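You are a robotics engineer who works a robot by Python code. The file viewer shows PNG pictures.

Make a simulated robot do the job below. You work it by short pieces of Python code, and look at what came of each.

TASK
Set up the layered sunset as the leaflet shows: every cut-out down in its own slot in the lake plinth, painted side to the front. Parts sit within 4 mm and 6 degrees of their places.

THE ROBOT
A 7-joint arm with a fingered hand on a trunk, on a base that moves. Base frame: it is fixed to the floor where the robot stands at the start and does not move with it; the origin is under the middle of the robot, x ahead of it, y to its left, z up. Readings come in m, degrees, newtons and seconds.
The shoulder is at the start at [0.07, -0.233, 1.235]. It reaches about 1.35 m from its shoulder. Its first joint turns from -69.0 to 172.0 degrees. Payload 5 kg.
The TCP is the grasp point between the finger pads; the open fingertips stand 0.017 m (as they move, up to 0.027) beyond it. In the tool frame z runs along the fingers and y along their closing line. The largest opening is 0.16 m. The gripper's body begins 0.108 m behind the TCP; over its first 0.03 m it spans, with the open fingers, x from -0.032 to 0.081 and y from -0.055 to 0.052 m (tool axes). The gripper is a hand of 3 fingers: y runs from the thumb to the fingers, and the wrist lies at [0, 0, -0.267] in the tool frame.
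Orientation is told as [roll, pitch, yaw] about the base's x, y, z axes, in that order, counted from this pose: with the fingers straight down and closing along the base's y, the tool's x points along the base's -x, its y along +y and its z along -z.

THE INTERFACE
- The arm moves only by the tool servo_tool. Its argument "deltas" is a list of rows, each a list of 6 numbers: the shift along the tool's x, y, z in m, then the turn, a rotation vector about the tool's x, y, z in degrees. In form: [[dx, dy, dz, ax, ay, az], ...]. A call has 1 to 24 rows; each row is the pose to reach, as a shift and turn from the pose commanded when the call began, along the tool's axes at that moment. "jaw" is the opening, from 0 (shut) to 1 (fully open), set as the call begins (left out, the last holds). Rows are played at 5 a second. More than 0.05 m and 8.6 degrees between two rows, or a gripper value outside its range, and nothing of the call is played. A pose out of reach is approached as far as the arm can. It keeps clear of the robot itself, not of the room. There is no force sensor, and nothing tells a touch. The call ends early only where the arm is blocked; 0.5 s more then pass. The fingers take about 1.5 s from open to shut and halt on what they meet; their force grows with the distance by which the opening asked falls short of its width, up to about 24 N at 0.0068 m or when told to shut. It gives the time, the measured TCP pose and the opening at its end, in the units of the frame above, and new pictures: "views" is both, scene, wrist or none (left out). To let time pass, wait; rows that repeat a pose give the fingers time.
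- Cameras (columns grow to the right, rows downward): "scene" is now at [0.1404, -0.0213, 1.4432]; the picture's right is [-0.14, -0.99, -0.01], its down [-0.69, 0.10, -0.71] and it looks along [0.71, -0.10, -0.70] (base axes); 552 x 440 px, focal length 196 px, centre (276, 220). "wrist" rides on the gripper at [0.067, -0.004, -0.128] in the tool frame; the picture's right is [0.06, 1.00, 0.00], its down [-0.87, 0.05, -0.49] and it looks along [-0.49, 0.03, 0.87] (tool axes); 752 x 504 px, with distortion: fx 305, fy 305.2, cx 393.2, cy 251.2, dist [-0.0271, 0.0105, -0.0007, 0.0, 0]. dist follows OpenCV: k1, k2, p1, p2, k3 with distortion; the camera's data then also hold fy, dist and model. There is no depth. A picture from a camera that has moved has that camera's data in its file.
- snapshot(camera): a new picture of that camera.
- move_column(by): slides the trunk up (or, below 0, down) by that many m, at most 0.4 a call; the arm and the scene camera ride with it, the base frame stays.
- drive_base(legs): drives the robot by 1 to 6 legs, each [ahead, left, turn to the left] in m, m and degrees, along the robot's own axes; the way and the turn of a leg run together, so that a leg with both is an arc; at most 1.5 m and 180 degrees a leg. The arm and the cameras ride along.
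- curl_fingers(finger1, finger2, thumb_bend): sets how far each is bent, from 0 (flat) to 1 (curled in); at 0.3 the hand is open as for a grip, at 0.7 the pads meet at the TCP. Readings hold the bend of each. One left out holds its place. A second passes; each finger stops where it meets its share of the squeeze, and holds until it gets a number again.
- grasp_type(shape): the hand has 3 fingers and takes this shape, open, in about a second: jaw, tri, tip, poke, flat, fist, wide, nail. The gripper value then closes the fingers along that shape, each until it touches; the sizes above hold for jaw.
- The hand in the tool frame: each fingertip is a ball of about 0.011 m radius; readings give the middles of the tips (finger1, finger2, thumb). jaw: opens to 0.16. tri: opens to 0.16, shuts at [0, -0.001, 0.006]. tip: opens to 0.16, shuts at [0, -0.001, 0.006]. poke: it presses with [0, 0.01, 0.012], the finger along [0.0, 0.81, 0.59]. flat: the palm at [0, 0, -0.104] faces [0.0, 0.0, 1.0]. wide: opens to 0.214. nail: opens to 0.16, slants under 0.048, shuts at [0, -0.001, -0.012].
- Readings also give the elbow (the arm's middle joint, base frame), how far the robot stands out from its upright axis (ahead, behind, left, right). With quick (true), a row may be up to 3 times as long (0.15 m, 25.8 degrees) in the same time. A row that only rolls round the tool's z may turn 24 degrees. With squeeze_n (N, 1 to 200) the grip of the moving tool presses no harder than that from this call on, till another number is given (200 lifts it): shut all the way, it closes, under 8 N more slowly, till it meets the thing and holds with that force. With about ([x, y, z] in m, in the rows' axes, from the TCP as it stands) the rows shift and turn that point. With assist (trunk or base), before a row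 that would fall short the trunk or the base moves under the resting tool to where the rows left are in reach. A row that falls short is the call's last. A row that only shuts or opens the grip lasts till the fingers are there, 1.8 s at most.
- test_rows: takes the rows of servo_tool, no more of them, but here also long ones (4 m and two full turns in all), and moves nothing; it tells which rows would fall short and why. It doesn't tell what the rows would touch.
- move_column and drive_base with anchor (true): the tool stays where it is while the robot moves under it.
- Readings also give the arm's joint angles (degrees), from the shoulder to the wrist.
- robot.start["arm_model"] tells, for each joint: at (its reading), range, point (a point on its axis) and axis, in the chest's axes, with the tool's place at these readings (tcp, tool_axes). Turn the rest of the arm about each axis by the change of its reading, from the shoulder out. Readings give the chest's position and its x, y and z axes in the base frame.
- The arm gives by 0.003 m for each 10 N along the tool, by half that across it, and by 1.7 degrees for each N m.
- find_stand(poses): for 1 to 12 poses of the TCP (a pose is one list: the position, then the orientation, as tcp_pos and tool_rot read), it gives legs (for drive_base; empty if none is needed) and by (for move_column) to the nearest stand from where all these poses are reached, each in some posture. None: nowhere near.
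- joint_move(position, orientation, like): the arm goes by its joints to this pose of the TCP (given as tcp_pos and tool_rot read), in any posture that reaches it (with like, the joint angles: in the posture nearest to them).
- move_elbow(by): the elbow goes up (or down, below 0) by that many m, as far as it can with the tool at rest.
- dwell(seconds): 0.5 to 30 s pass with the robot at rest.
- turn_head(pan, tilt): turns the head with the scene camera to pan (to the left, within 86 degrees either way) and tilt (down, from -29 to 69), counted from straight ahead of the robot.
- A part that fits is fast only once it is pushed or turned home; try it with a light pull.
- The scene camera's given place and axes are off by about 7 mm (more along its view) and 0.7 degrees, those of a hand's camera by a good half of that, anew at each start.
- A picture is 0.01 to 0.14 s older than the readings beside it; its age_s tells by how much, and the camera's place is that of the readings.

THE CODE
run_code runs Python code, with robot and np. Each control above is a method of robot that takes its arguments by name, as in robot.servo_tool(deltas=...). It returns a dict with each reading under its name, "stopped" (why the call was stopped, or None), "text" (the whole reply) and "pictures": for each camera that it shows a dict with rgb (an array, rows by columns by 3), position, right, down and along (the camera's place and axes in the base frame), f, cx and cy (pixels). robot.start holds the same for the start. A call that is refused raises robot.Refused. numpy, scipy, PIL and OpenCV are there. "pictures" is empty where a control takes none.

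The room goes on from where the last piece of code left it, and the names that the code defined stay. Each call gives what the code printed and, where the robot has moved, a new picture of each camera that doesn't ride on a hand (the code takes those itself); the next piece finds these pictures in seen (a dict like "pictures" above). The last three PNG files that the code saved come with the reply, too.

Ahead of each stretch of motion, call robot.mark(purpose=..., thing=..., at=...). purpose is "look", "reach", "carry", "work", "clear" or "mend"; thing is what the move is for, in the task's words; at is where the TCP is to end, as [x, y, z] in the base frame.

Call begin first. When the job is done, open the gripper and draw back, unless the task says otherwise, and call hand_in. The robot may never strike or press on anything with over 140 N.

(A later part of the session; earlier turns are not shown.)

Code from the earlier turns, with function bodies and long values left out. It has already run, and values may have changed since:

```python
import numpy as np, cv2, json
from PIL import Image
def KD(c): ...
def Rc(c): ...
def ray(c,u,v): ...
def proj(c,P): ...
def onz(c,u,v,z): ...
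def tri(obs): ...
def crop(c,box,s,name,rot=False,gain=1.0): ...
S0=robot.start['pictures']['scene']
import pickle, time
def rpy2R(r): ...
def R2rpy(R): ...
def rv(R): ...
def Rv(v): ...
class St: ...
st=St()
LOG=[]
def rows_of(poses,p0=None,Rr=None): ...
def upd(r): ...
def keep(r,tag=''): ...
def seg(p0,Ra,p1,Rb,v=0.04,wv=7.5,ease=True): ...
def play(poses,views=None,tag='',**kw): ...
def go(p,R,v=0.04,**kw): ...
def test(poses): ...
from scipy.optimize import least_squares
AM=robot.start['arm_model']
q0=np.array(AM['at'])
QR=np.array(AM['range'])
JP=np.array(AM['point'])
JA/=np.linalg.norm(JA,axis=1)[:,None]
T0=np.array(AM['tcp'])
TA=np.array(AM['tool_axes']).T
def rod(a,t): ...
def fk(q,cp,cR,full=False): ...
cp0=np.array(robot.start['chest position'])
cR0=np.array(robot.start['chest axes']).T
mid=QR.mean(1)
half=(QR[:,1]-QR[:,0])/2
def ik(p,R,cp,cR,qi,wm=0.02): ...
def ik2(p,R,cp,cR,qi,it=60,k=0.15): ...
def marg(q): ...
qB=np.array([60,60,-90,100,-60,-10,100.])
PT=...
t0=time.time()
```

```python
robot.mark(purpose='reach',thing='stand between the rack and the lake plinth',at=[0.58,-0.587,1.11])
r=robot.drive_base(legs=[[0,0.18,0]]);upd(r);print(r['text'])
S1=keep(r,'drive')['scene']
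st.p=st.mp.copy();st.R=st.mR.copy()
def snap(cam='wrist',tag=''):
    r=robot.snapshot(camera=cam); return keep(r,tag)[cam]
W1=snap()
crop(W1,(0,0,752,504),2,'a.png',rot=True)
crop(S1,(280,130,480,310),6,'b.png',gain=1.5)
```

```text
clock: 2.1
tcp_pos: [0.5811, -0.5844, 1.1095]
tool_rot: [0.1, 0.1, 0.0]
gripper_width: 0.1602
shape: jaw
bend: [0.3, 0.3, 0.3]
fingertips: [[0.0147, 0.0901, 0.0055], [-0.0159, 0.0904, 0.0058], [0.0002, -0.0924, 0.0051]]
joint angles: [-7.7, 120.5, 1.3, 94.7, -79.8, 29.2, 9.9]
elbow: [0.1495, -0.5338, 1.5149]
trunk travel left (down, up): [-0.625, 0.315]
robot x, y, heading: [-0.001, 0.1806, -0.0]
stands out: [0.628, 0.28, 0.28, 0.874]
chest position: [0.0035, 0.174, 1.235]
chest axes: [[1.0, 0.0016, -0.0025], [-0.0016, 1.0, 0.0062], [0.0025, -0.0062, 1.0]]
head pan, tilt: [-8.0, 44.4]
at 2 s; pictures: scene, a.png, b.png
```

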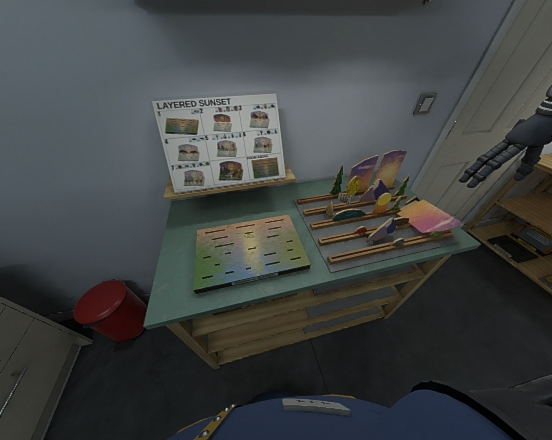

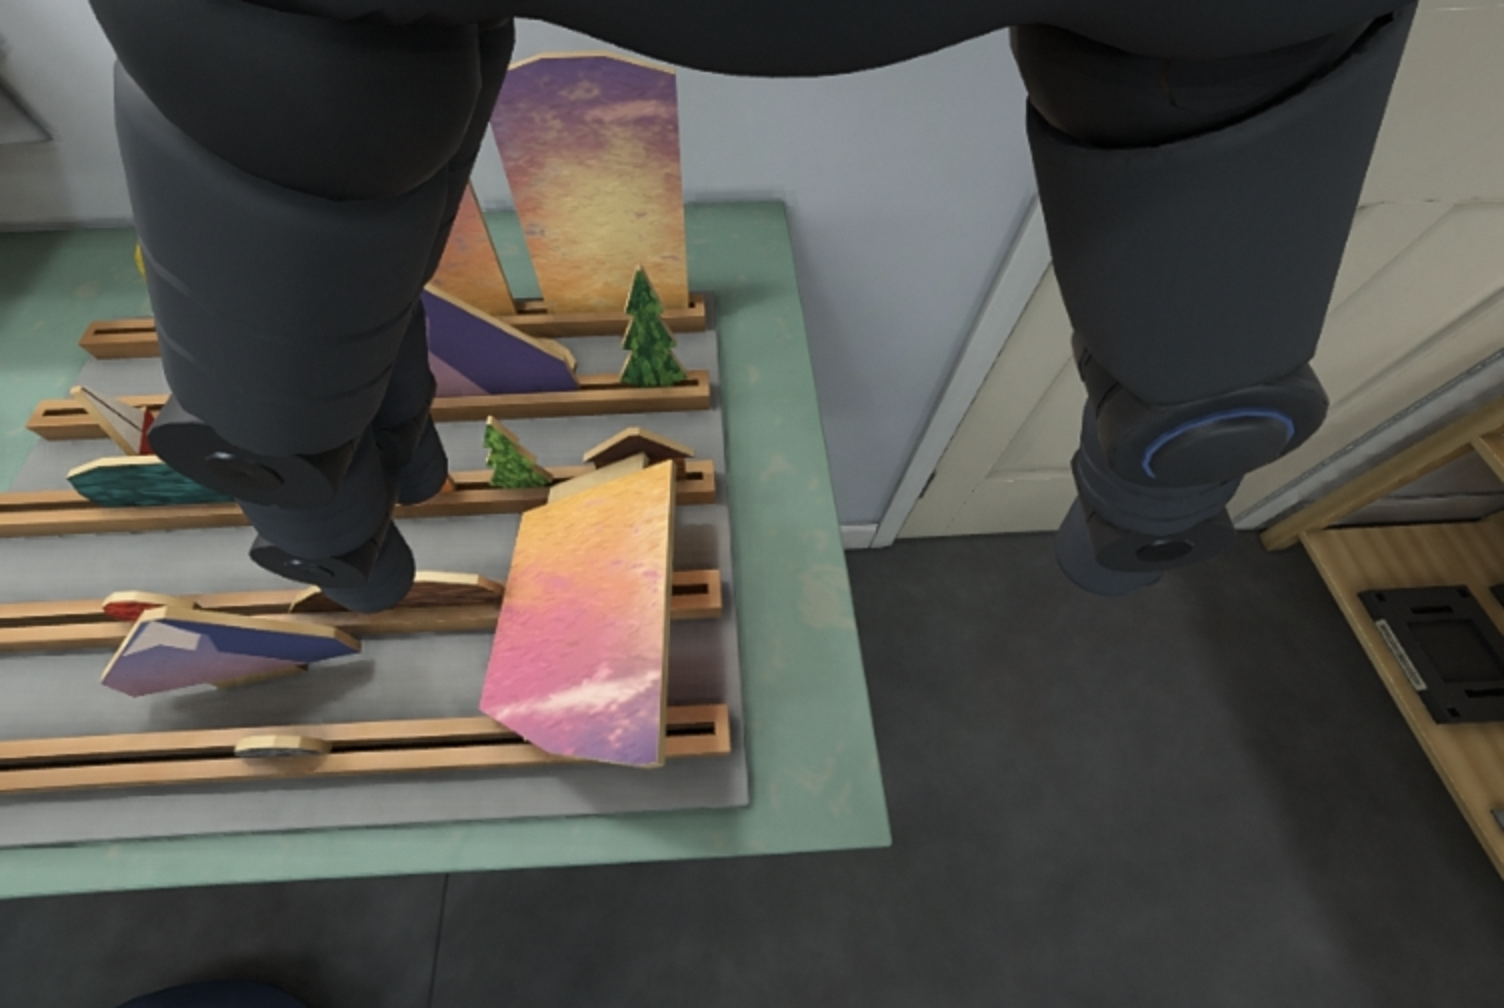

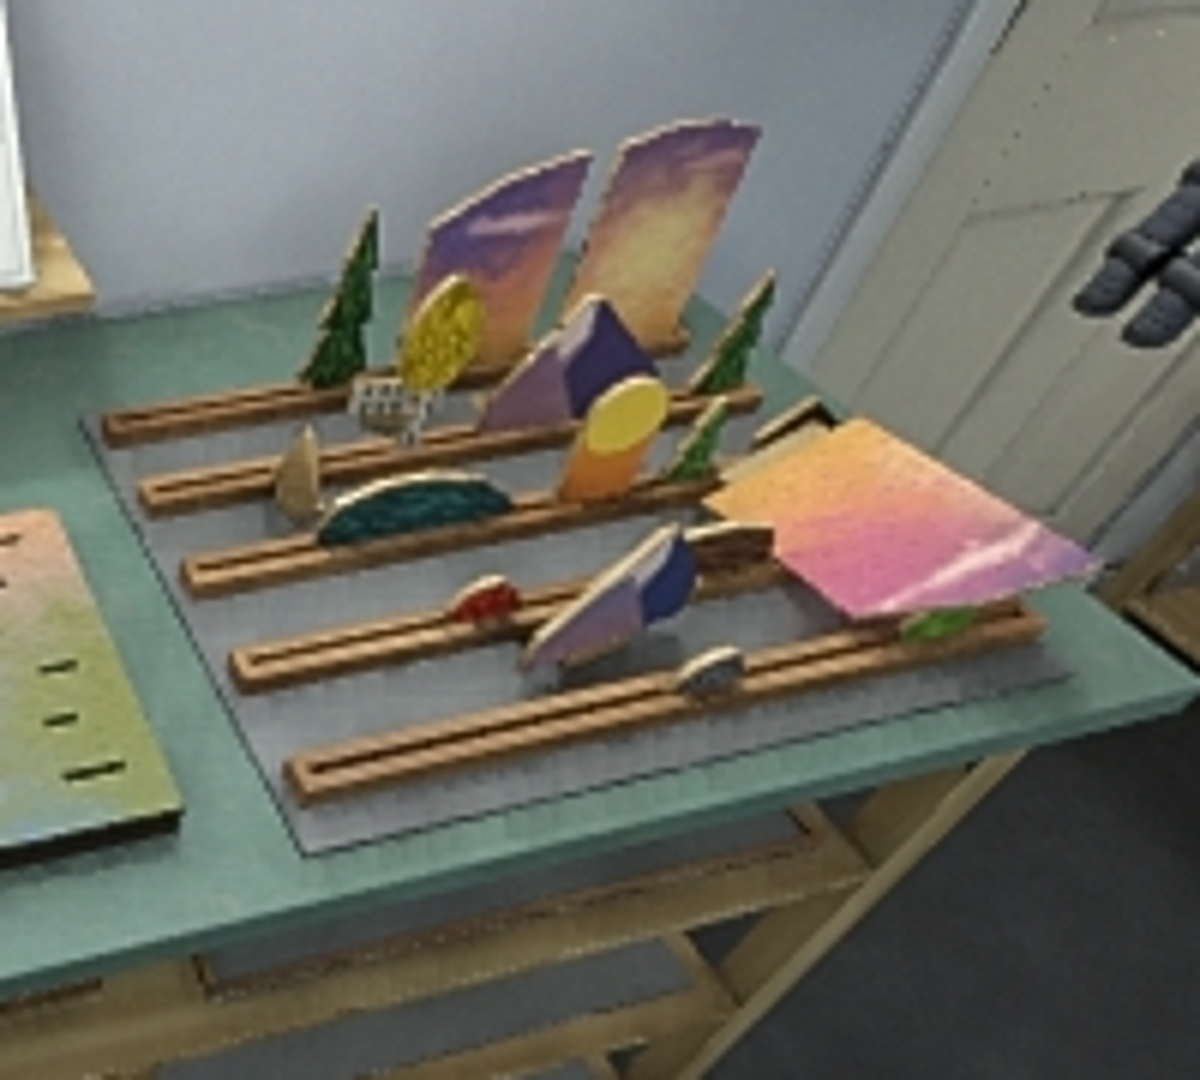

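```python
robot.mark(purpose='reach',thing='working height over the rack',at=[0.581,-0.584,1.11])
r=robot.move_column(by=0.28,anchor=True);upd(r);print(r['text'])
st.p=st.mp.copy();st.R=st.mR.copy()
L=[(np.array([0.60,-0.42,1.04]),rpy2R([0,-10,6])),(np.array([0.60,-0.22,1.04]),rpy2R([0,-10,6])),(np.array([0.58,0.20,1.0]),rpy2R([0,0,6])),(np.array([0.74,0.28,1.13]),rpy2R([0,-45,6]))]
print(test(L))
```

```text
clock: 6.8
tcp_pos: [0.5808, -0.5848, 1.1097]
tool_rot: [0.1, 0.1, 0.0]
gripper_width: 0.1602
shape: jaw
bend: [0.3, 0.3, 0.3]
fingertips: [[0.0147, 0.0901, 0.0055], [-0.0159, 0.0904, 0.0058], [0.0002, -0.0924, 0.0051]]
joint angles: [-27.3, 108.9, 2.7, 97.8, -62.3, 12.9, 16.1]
elbow: [0.1864, -0.582, 1.6612]
trunk travel left (down, up): [-0.905, 0.035]
robot x, y, heading: [-0.001, 0.1803, -0.0]
stands out: [0.635, 0.28, 0.28, 0.874]
chest position: [0.0037, 0.1715, 1.5133]
chest axes: [[1.0, 0.0015, -0.0028], [-0.0015, 1.0, 0.0066], [0.0028, -0.0065, 1.0]]
head pan, tilt: [-8.0, 44.4]
would fall short: row 3, 4 (row 3: joint 1, 2 at its end (1 is at the shoulder); short by 0.233 m and 5.0 degrees; another posture of the arm reaches the last pose; with assist the robot looks for a place from which the rows are in reach)
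fingertips at the last pose, as now bent (base frame): [[0.722, 0.371, 1.117], [0.743, 0.373, 1.138], [0.751, 0.191, 1.129]]
at 7 s; pictures: scene
```

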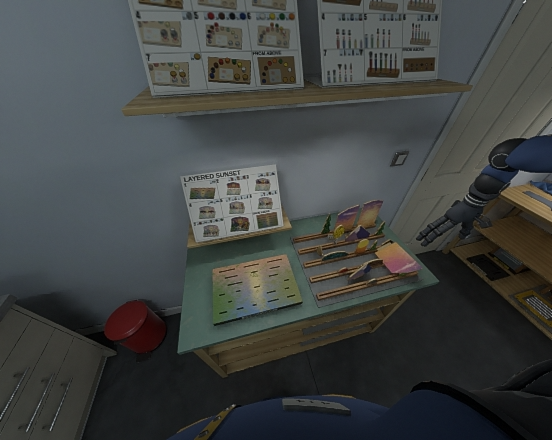

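```python
S2=dict(seen['scene']);S2.update(tag='up',cam='scene',id=len(LOG));LOG.append(S2)
print(tri([(S2,124,112),(S1,138,11)]))
print('leaflet',tri([(S2,180.5,175),(S1,152,100),(S0,91,103)]),tri([(S2,275,165),(S1,276,93),(S0,225,95)]),tri([(S2,284,227),(S1,286,177),(S0,239,181)]),tri([(S2,196,241),(S1,175,193),(S0,121,197)]),sep='\n')
print('shelf',tri([(S2,188,249),(S1,163,197),(S0,109,202)]),tri([(S2,292,228),(S1,296,179),(S0,250,183)]))
def chest(): return np.array(st.last['chest position']),np.array(st.last['chest axes']).T
cp,cR=chest()
qa=np.array(st.last['joint angles'])
q,e=ik2(np.array([0.58,-0.40,1.07]),rpy2R([0,-10,6]),cp,cR,[65,70,-95,95,-62,-5,0]);print(q,e)
for s in np.linspace(0,1,6):
    a,B,pts,_=fk(qa+(q-qa)*s,cp,cR,True);print(a,R2rpy(B),pts[3])
qq=q
for P,Rr in [([0.6,-0.2,1.04],[0,-10,6]),([0.58,0.2,1.0],[0,0,6]),([0.74,0.28,1.13],[0,-45,6]),([0.85,-0.35,1.13],[0,0,96])]:
    qq,e=ik2(np.array(P),rpy2R(Rr),cp,cR,qq);print(np.round(qq),e,fk(qq,cp,cR,True)[2][3])
```

```text
(array([0.839 , 0.4504, 1.511 ]), [array([29.3, 10.7]), array([-41.4, -27.1])])
leaflet
(array([0.9199, 0.4631, 1.2754]), [array([0.1, 0. ]), array([-0.2,  0.2]), array([-0. , -0.2])])
(array([0.9519, 0.0491, 1.2737]), [array([ 0.8, -0.6]), array([-0. ,  0.4]), array([-1. ,  0.5])])
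(array([0.7881, 0.033 , 1.0271]), [array([ 0. , -0.2]), array([0.3, 0.2]), array([-0.3,  0.1])])
(array([0.7701, 0.4523, 1.0119]), [array([0. , 0.2]), array([-0.4, -0.4]), array([0.4, 0.2])])
shelf (array([0.7252, 0.4737, 1.0249]), [array([ 0.7, -1.4]), array([0.8, 0.8]), array([-2.1,  0.9])]) (array([ 0.7874, -0.0073,  1.0146]), [array([ 0. , -0.2]), array([0.3, 0.2]), array([-0.3,  0.1])])
[ 75.6423  85.4972 -86.3927 116.9897 -71.7371 -10.005   23.802 ] 3.5835346744615675e-16
[ 0.5784 -0.5803  1.117 ] [-0.2975  0.0078  0.0938] [ 0.1894 -0.5845  1.6594]
[ 0.5284 -0.5985  1.1114] [-0.6878 -1.7803 -4.6843] [ 0.1229 -0.6006  1.6369]
[ 0.5052 -0.5754  1.0856] [ 0.8503 -3.2234 -6.5435] [ 0.085  -0.6111  1.5919]
[ 0.5126 -0.5234  1.0607] [ 2.5567 -4.8256 -5.0879] [ 0.081  -0.6159  1.5423]
[ 0.5421 -0.459   1.0534] [ 2.731  -7.0965 -0.6329] [ 0.107  -0.6156  1.5057]
[ 0.58 -0.4   1.07] [  0. -10.   6.] [ 0.1514 -0.6107  1.4956]
[  88.   67. -105.  126.  -70.  -18.   49.] 2.085768861693869e-16 [ 0.3201 -0.5583  1.4967]
[  96.   16. -119.  116.  -63.   -6.   91.] 4.494372637888466e-16 [ 0.6188 -0.1761  1.5558]
[ 106.    4. -122.  117.  -68.  -43.  107.] 7.200835558310846e-16 [ 0.6166 -0.0653  1.6514]
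[ 109.   49. -127.   79.  -70.   16.  -67.] 2.7415401503382364e-16 [ 0.4523 -0.4548  1.6172]
at 7 s; pictures: none, as the robot has not moved
```

```python
robot.mark(purpose='look',thing='cut-outs in the rack',at=[0.58,-0.42,1.06])
r=robot.joint_move(position=[0.58,-0.42,1.06],orientation=[0,-10,6],like=[float(x) for x in q]);upd(r);print(r['text'])
st.p=np.array([0.58,-0.42,1.06]);st.R=rpy2R([0,-10,6])
W2=snap()
crop(W2,(0,0,752,504),2,'a.png',rot=True)
robot.mark(purpose='look',thing='cut-outs in the rack',at=[0.60,-0.24,1.04])
go([0.60,-0.24,1.04],rpy2R([0,-10,6]))
W3=snap()
crop(W3,(0,0,752,504),2,'b.png',rot=True)
```

```text
clock: 16.1
tcp_pos: [0.5788, -0.4198, 1.0593]
tool_rot: [0.2, -10.0, 5.8]
gripper_width: 0.1602
shape: jaw
bend: [0.3, 0.3, 0.3]
fingertips: [[0.0147, 0.0901, 0.0055], [-0.0159, 0.0904, 0.0058], [0.0002, -0.0924, 0.0051]]
joint angles: [62.5, 86.3, -73.7, 115.7, -71.1, -10.4, 21.5]
elbow: [0.1403, -0.6097, 1.4943]
trunk travel left (down, up): [-0.905, 0.035]
robot x, y, heading: [-0.001, 0.1803, -0.0]
stands out: [0.604, 0.28, 0.28, 0.884]
chest position: [0.0041, 0.1726, 1.5178]
chest axes: [[1.0, 0.0015, -0.0024], [-0.0015, 1.0, 0.0062], [0.0024, -0.0062, 1.0]]
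head pan, tilt: [-8.0, 44.4]
t 17.7 p [ 0.6019 -0.2381  1.0371] err mm [ 1.9  1.9 -2.9] deg [ 0.1   0.01 -0.18] w 0.1602
at 18 s; pictures: scene, a.png, b.png
```

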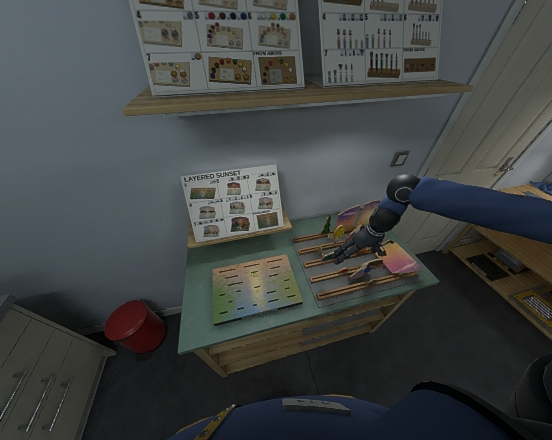

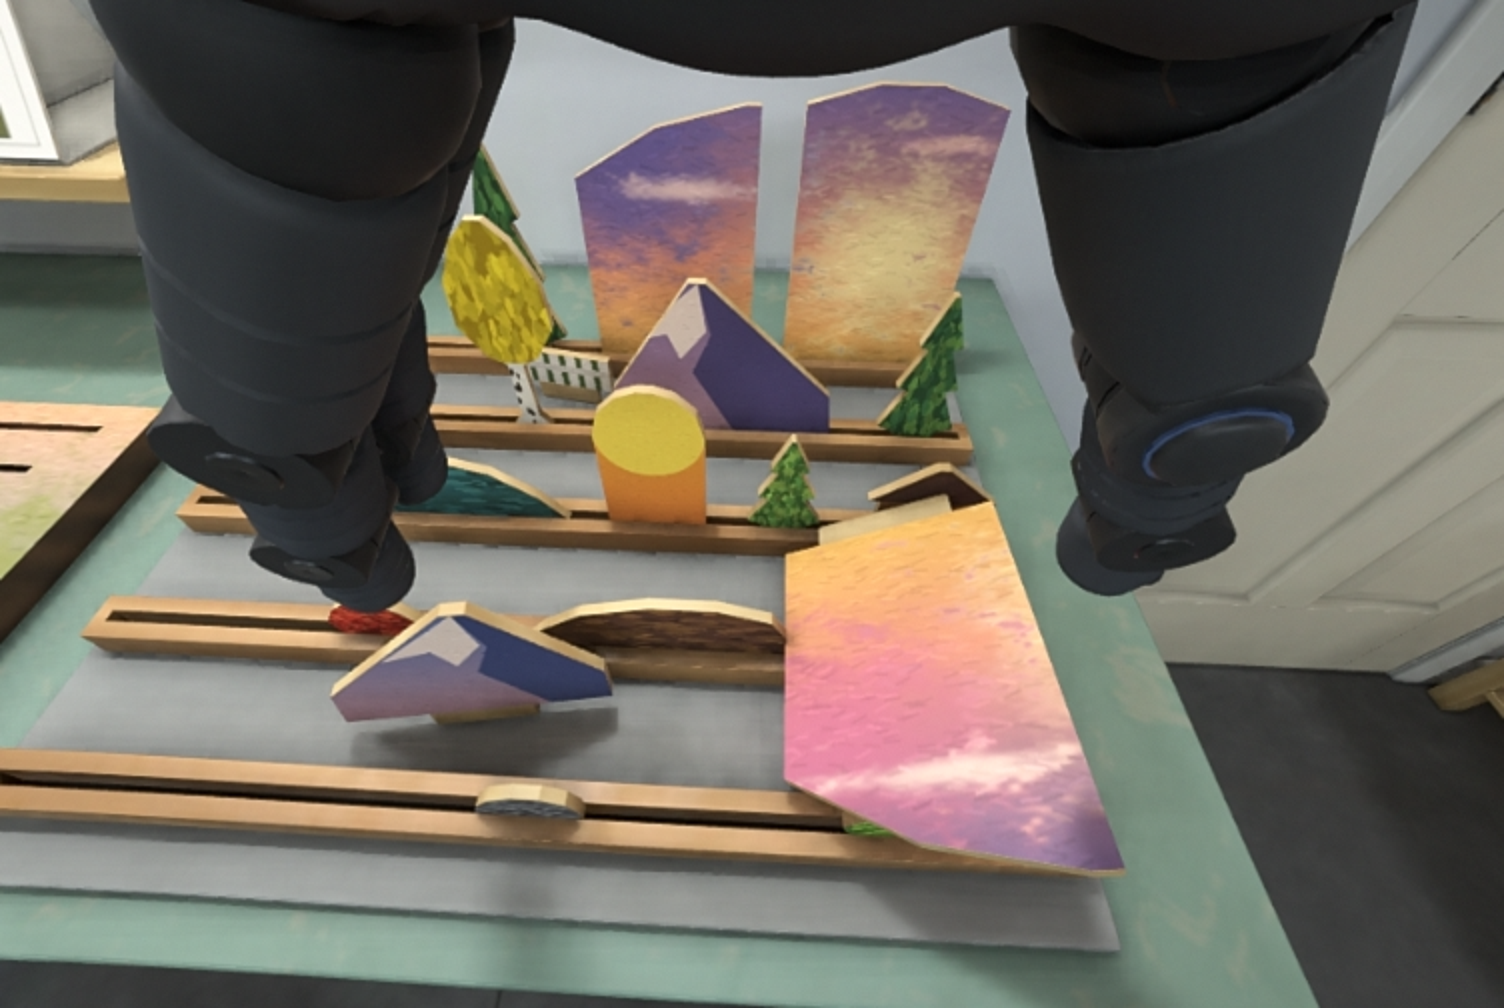

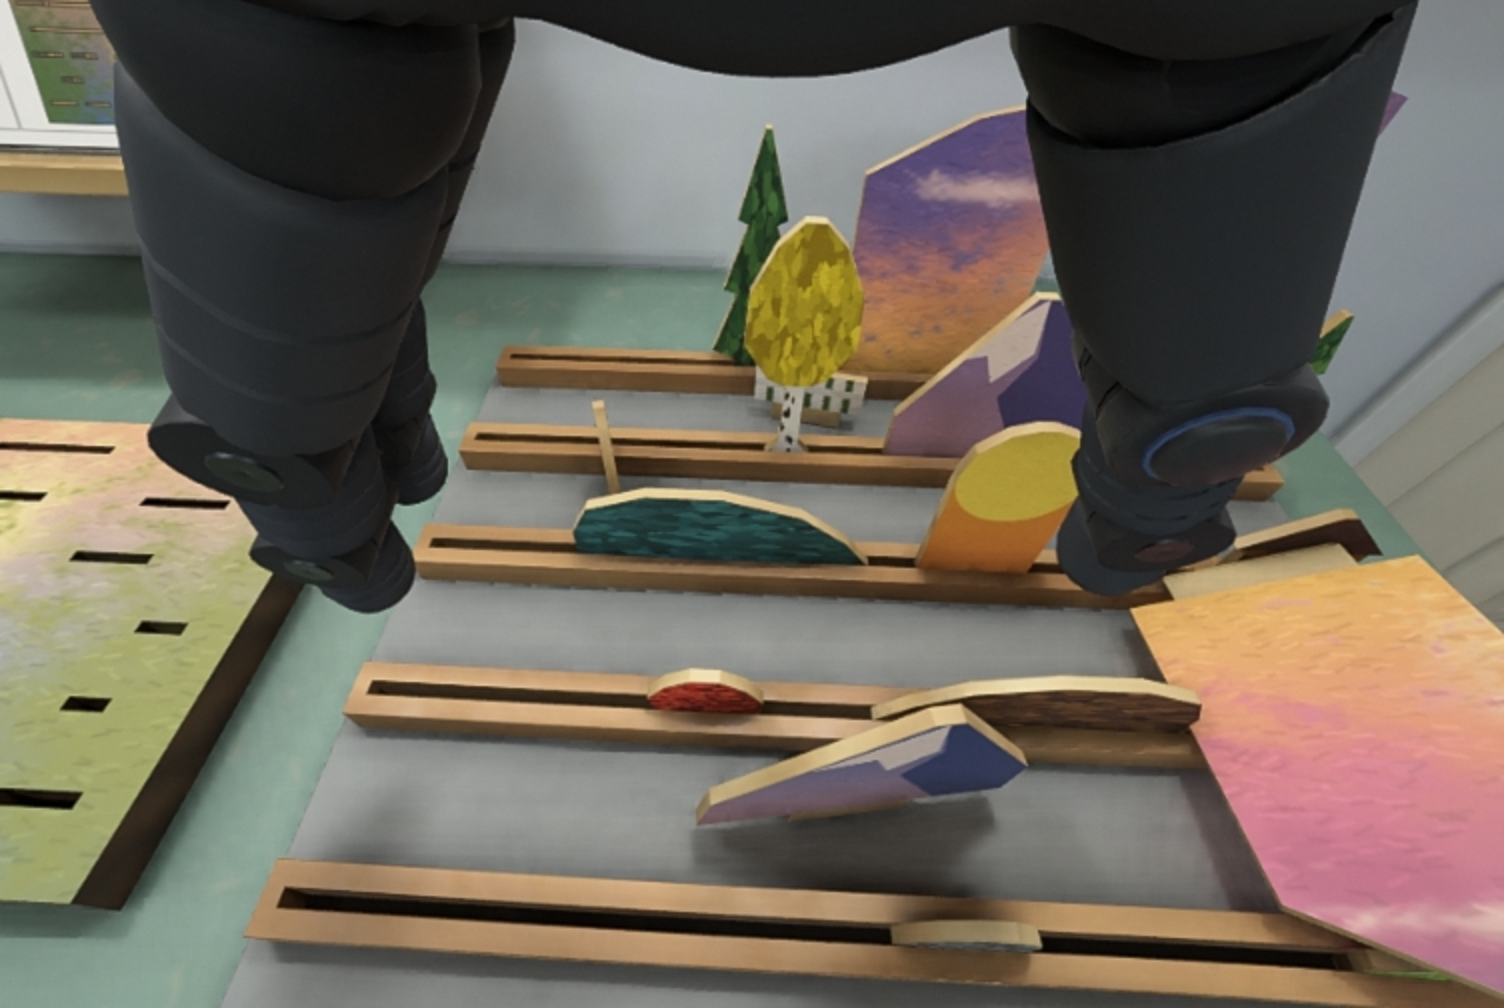

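```python
robot.mark(purpose='look',thing='slots of the lake plinth',at=[0.60,0.10,1.02])
go([0.60,0.10,1.02],rpy2R([0,-15,3]))
W4=snap()
crop(W4,(0,0,752,504),2,'a.png',rot=True)
robot.mark(purpose='look',thing='slots of the lake plinth',at=[0.62,0.23,1.06])
go([0.62,0.23,1.06],rpy2R([0,-25,3]))
W5=snap()
crop(W5,(0,0,752,504),2,'b.png',rot=True)
```

```text
t 20.1 p [0.5991 0.0991 1.0207] err mm [-0.9 -0.9  0.7] deg [-0.1   0.09 -0.03] w 0.1602
t 22.1 p [0.6191 0.2313 1.059 ] err mm [-0.9  1.3 -1. ] deg [-0.08 -0.3  -0.24] w 0.1602
at 22 s; pictures: scene, a.png, b.png
```

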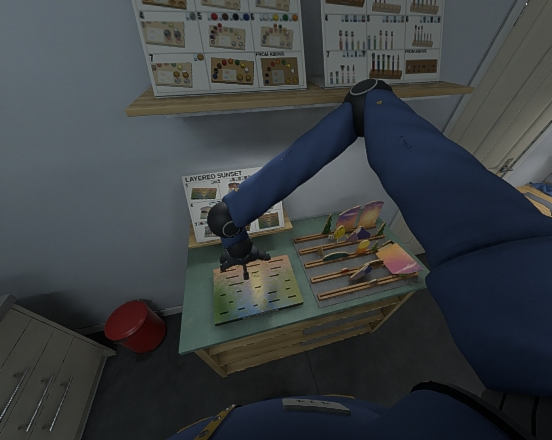

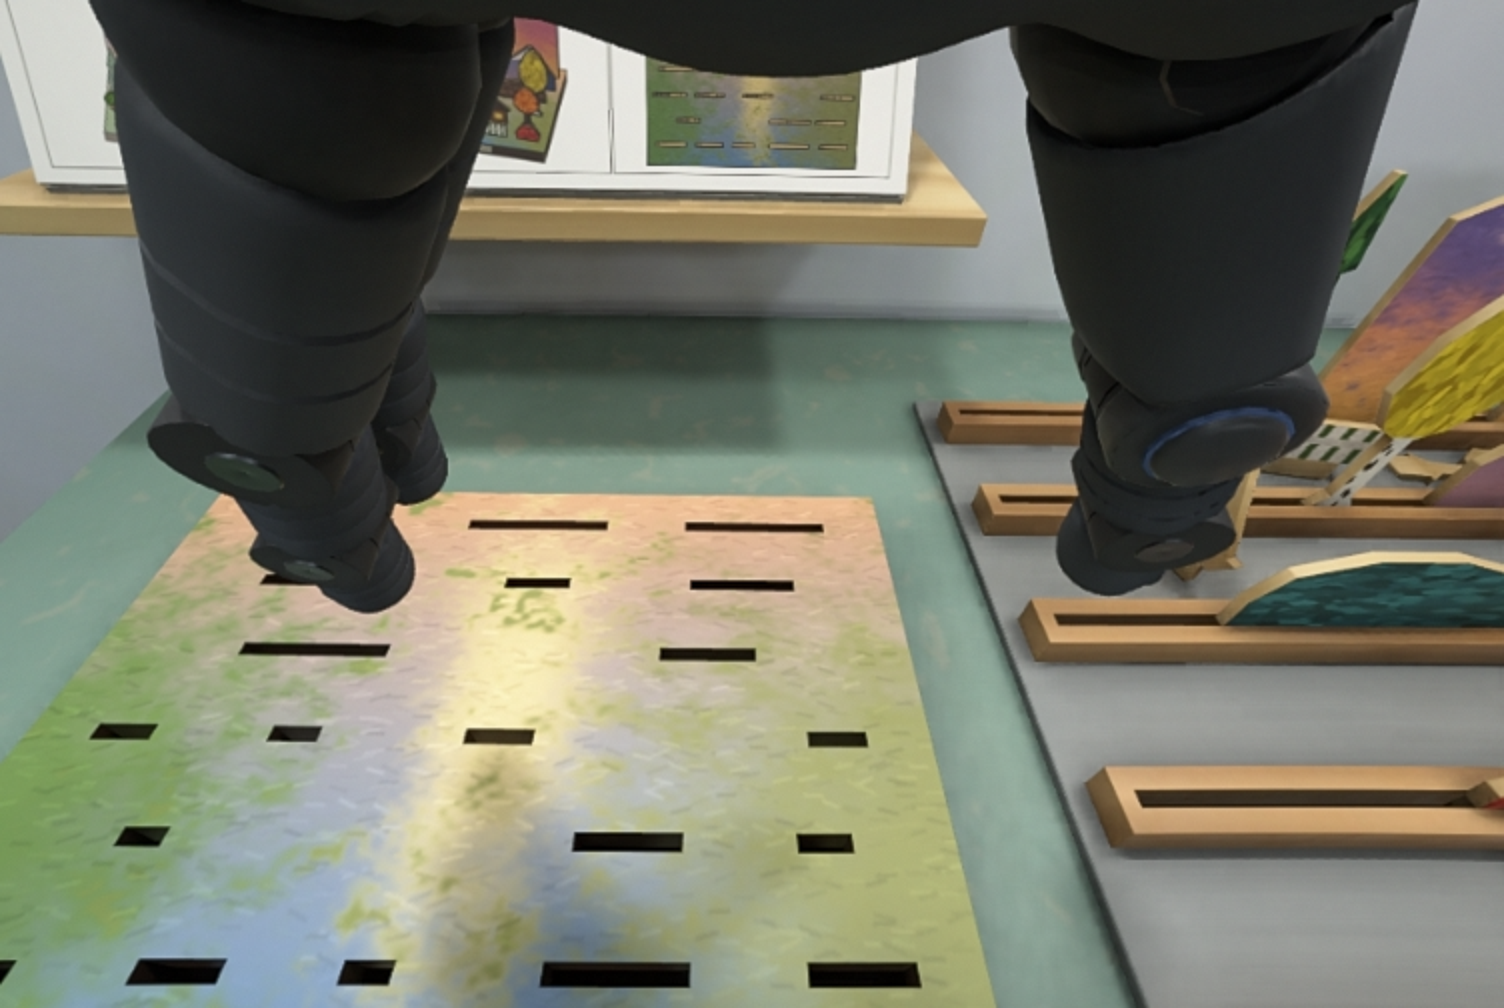

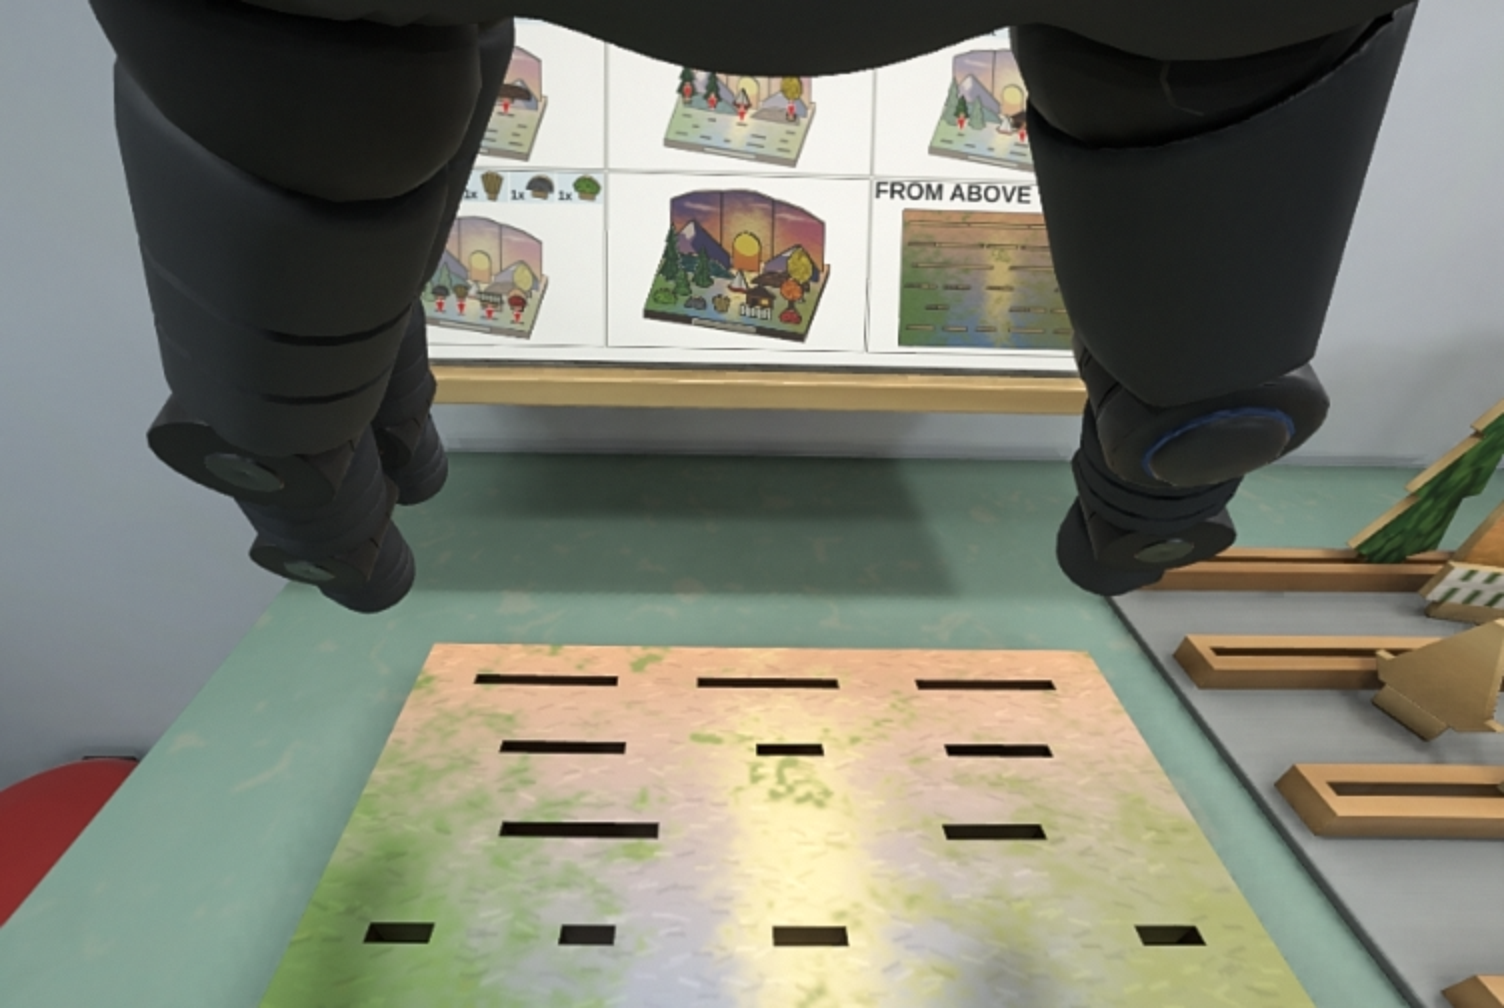

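```python
def r2(c,U,V): return (c,(1503-U+.5)/2-.5,(1007-V+.5)/2-.5)
print('slot',tri([r2(W4,823,531),r2(W5,1055,688)]))
print('slot',tri([r2(W4,91,739),r2(W5,364,942)]))
print('leaf',tri([r2(W4,611,172),r2(W5,866,351)]))
print('shelfR',tri([r2(W4,986,219),(S2,292,228),(S1,296,179),(S0,250,183)]))
print('leafBR',tri([r2(W4,906,193),(S2,284,227),(S1,286,177),(S0,239,181)]))
print(st.last['elbow'])
```

```text
slot (array([0.7352, 0.0514, 0.8771]), [array([-0.4,  2. ]), array([ 0.2, -2.1])])
slot (array([0.5798, 0.3571, 0.8745]), [array([-1.2,  1.9]), array([ 1. , -2.4])])
leaf (array([0.8129, 0.1738, 1.0311]), [array([-0.2,  1.8]), array([ 0.4, -1.5])])
shelfR (array([ 0.7784, -0.0035,  1.0243]), [array([-6.6, -8. ]), array([-0.3, -0.2]), array([-0. , -0.6]), array([-1.5, -0.7])])
leafBR (array([0.7801, 0.0351, 1.0347]), [array([-4. , -4.7]), array([-0.1, -0.1]), array([ 0.2, -0.3]), array([-1.2, -0.4])])
[0.6225, -0.1088, 1.5958]
at 22 s; pictures: none, as the robot has not moved
```

```python
crop(S1,(120,0,450,60),4,'a.png',gain=2)
crop(S2,(110,60,490,130),4,'b.png',gain=2)
def onx(c,u,v,x0,y0=0,ang=5.7):
    n=np.array([np.cos(np.radians(ang)),np.sin(np.radians(ang)),0]);d=ray(c,u,v)
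    return c['position']+d*((np.array([x0,y0,0])-c['position'])@n)/(d@n)
for x in (0.75,0.78,0.82): print(onx(S2,124,112,x),onx(S2,473,87,x))
cp,cR=chest();qq=np.array(st.last['joint angles'])
for P,Rr in [([0.75,0.26,1.18],[0,-38,4]),([0.80,0.25,1.265],[0,-52,4])]:
    qq,e=ik2(np.array(P),rpy2R(Rr),cp,cR,qq,it=15,k=0.02);print(np.round(qq),e,fk(qq,cp,cR,True)[2][3:5])
print(test([(np.array([0.75,0.26,1.18]),rpy2R([0,-38,4])),(np.array([0.80,0.25,1.265]),rpy2R([0,-52,4]))]))
```

```text
[0.7051 0.45   1.5787] [ 0.8085 -0.5859  1.578 ]
[0.7336 0.4647 1.5715] [ 0.8422 -0.6236  1.5707]
[0.7717 0.4844 1.5618] [ 0.8873 -0.6739  1.561 ]
[ 108.   11. -115.  118.  -70.  -32.  102.] 2.5946980973971356e-16 [[ 0.6107 -0.1227  1.6712]
 [ 0.5744  0.2578  1.4834]]
[ 113.   12. -116.  119.  -72.  -41.  104.] 3.310609563162624e-16 [[ 0.5937 -0.1266  1.7199]
 [ 0.5706  0.249   1.5205]]
every row is in reach
fingertips at the last pose, as now bent (base frame): [[0.789, 0.339, 1.249], [0.808, 0.341, 1.273], [0.81, 0.158, 1.262]]
at 22 s; pictures: scene, a.png, b.png
```

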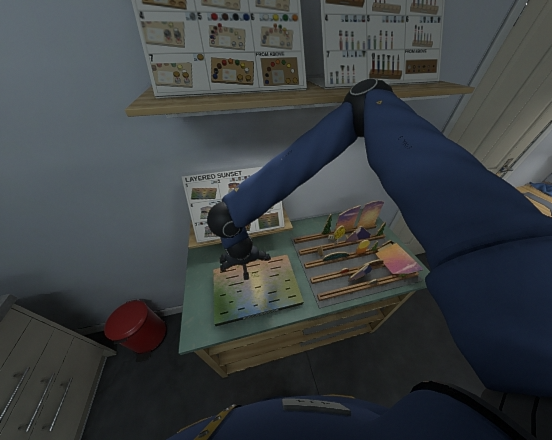

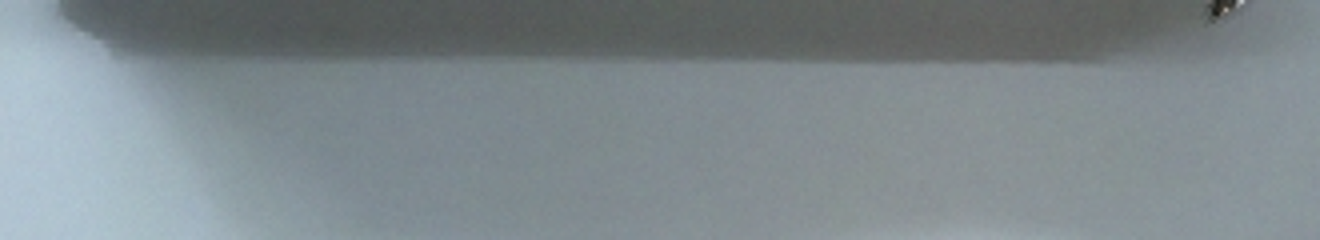

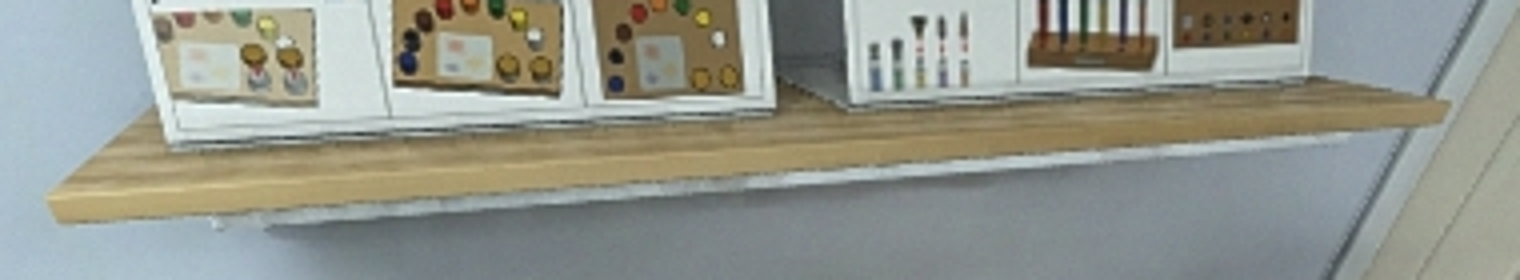

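```python
robot.mark(purpose='look',thing='leaflet',at=[0.79,0.25,1.25])
go([0.75,0.255,1.18],rpy2R([0,-38,4]))
W6=snap()
go([0.79,0.25,1.255],rpy2R([0,-54,4]))
W7=snap()
crop(W6,(0,0,752,504),2,'a.png',rot=True)
crop(W7,(0,0,752,504),2,'b.png',rot=True)
print(st.last['elbow'])
```

```text
t 23.7 p [0.7501 0.2551 1.1789] err mm [ 0.1  0.1 -1.1] deg [ 0.15  0.11 -0.18] w 0.1602
t 25.0 p [0.79   0.2502 1.2542] err mm [ 0.   0.2 -0.8] deg [-0.08  0.3   0.02] w 0.1602
[0.5876, -0.0974, 1.7354]
at 25 s; pictures: scene, a.png, b.png
```

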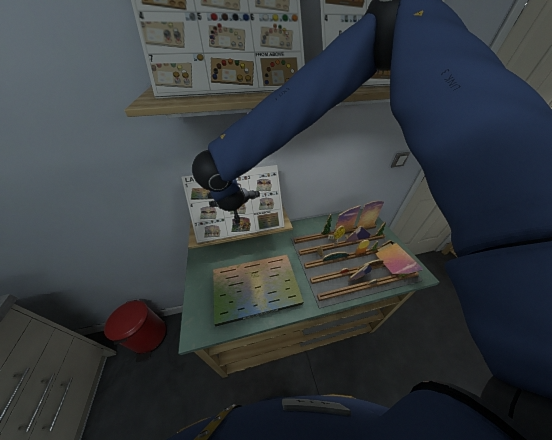

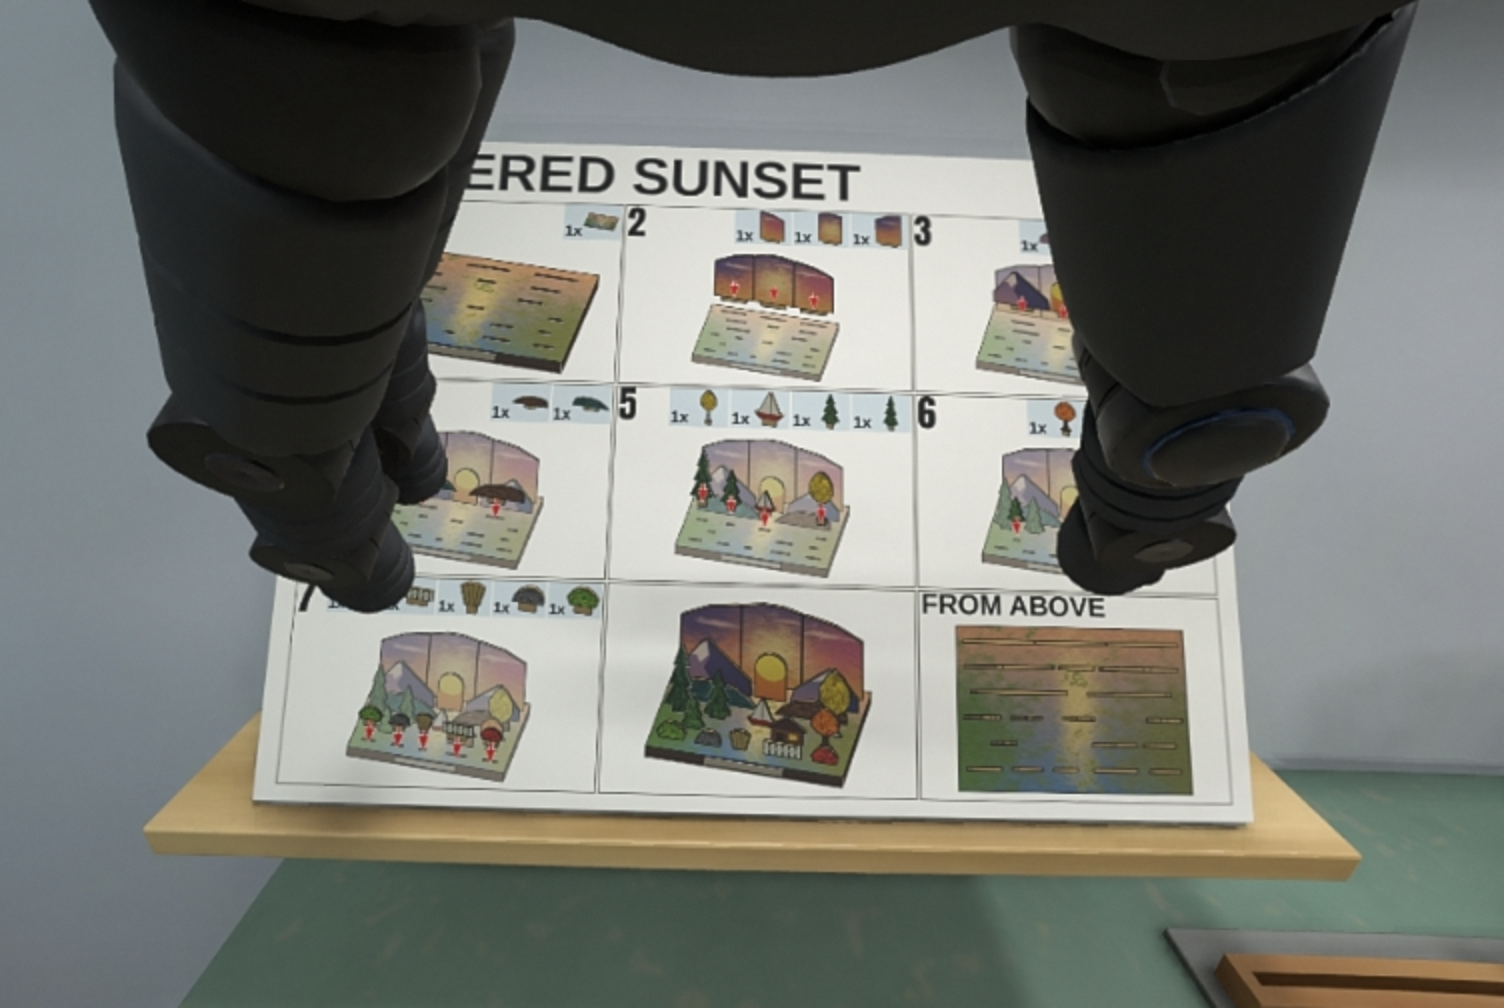

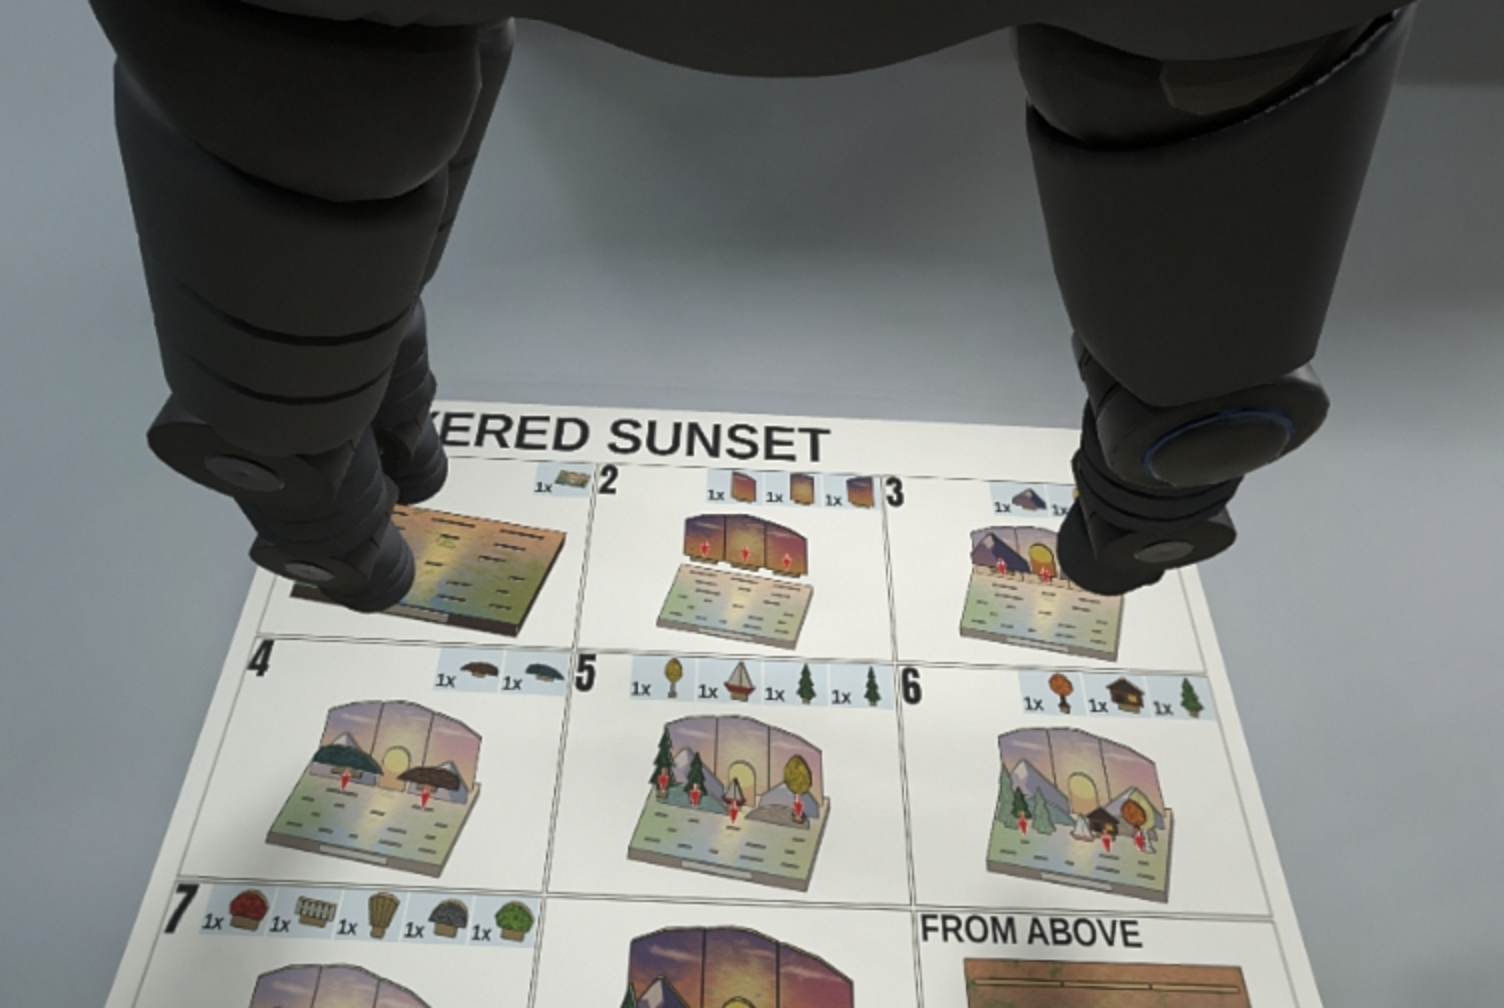

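```python
def crop2(c,box2,s,name,gain=1.0):
    # box in the 2x rotated coordinates
    a=np.clip(c['rgb'].astype(float)*gain,0,255).astype(np.uint8)
    im=Image.fromarray(a).rotate(180).crop([b//2 for b in box2]); im.resize((int(im.width*s),int(im.height*s)),Image.BICUBIC).save(name)
crop2(W6,(620,580,1240,810),5,'a.png',1.3)
crop2(W7,(260,640,1240,960),3.2,'b.png',1.15)
crop2(W4,(1180,380,1504,620),8,'c.png',1.15)
```

```text
at 25 s; pictures: a.png, b.png, c.png
```

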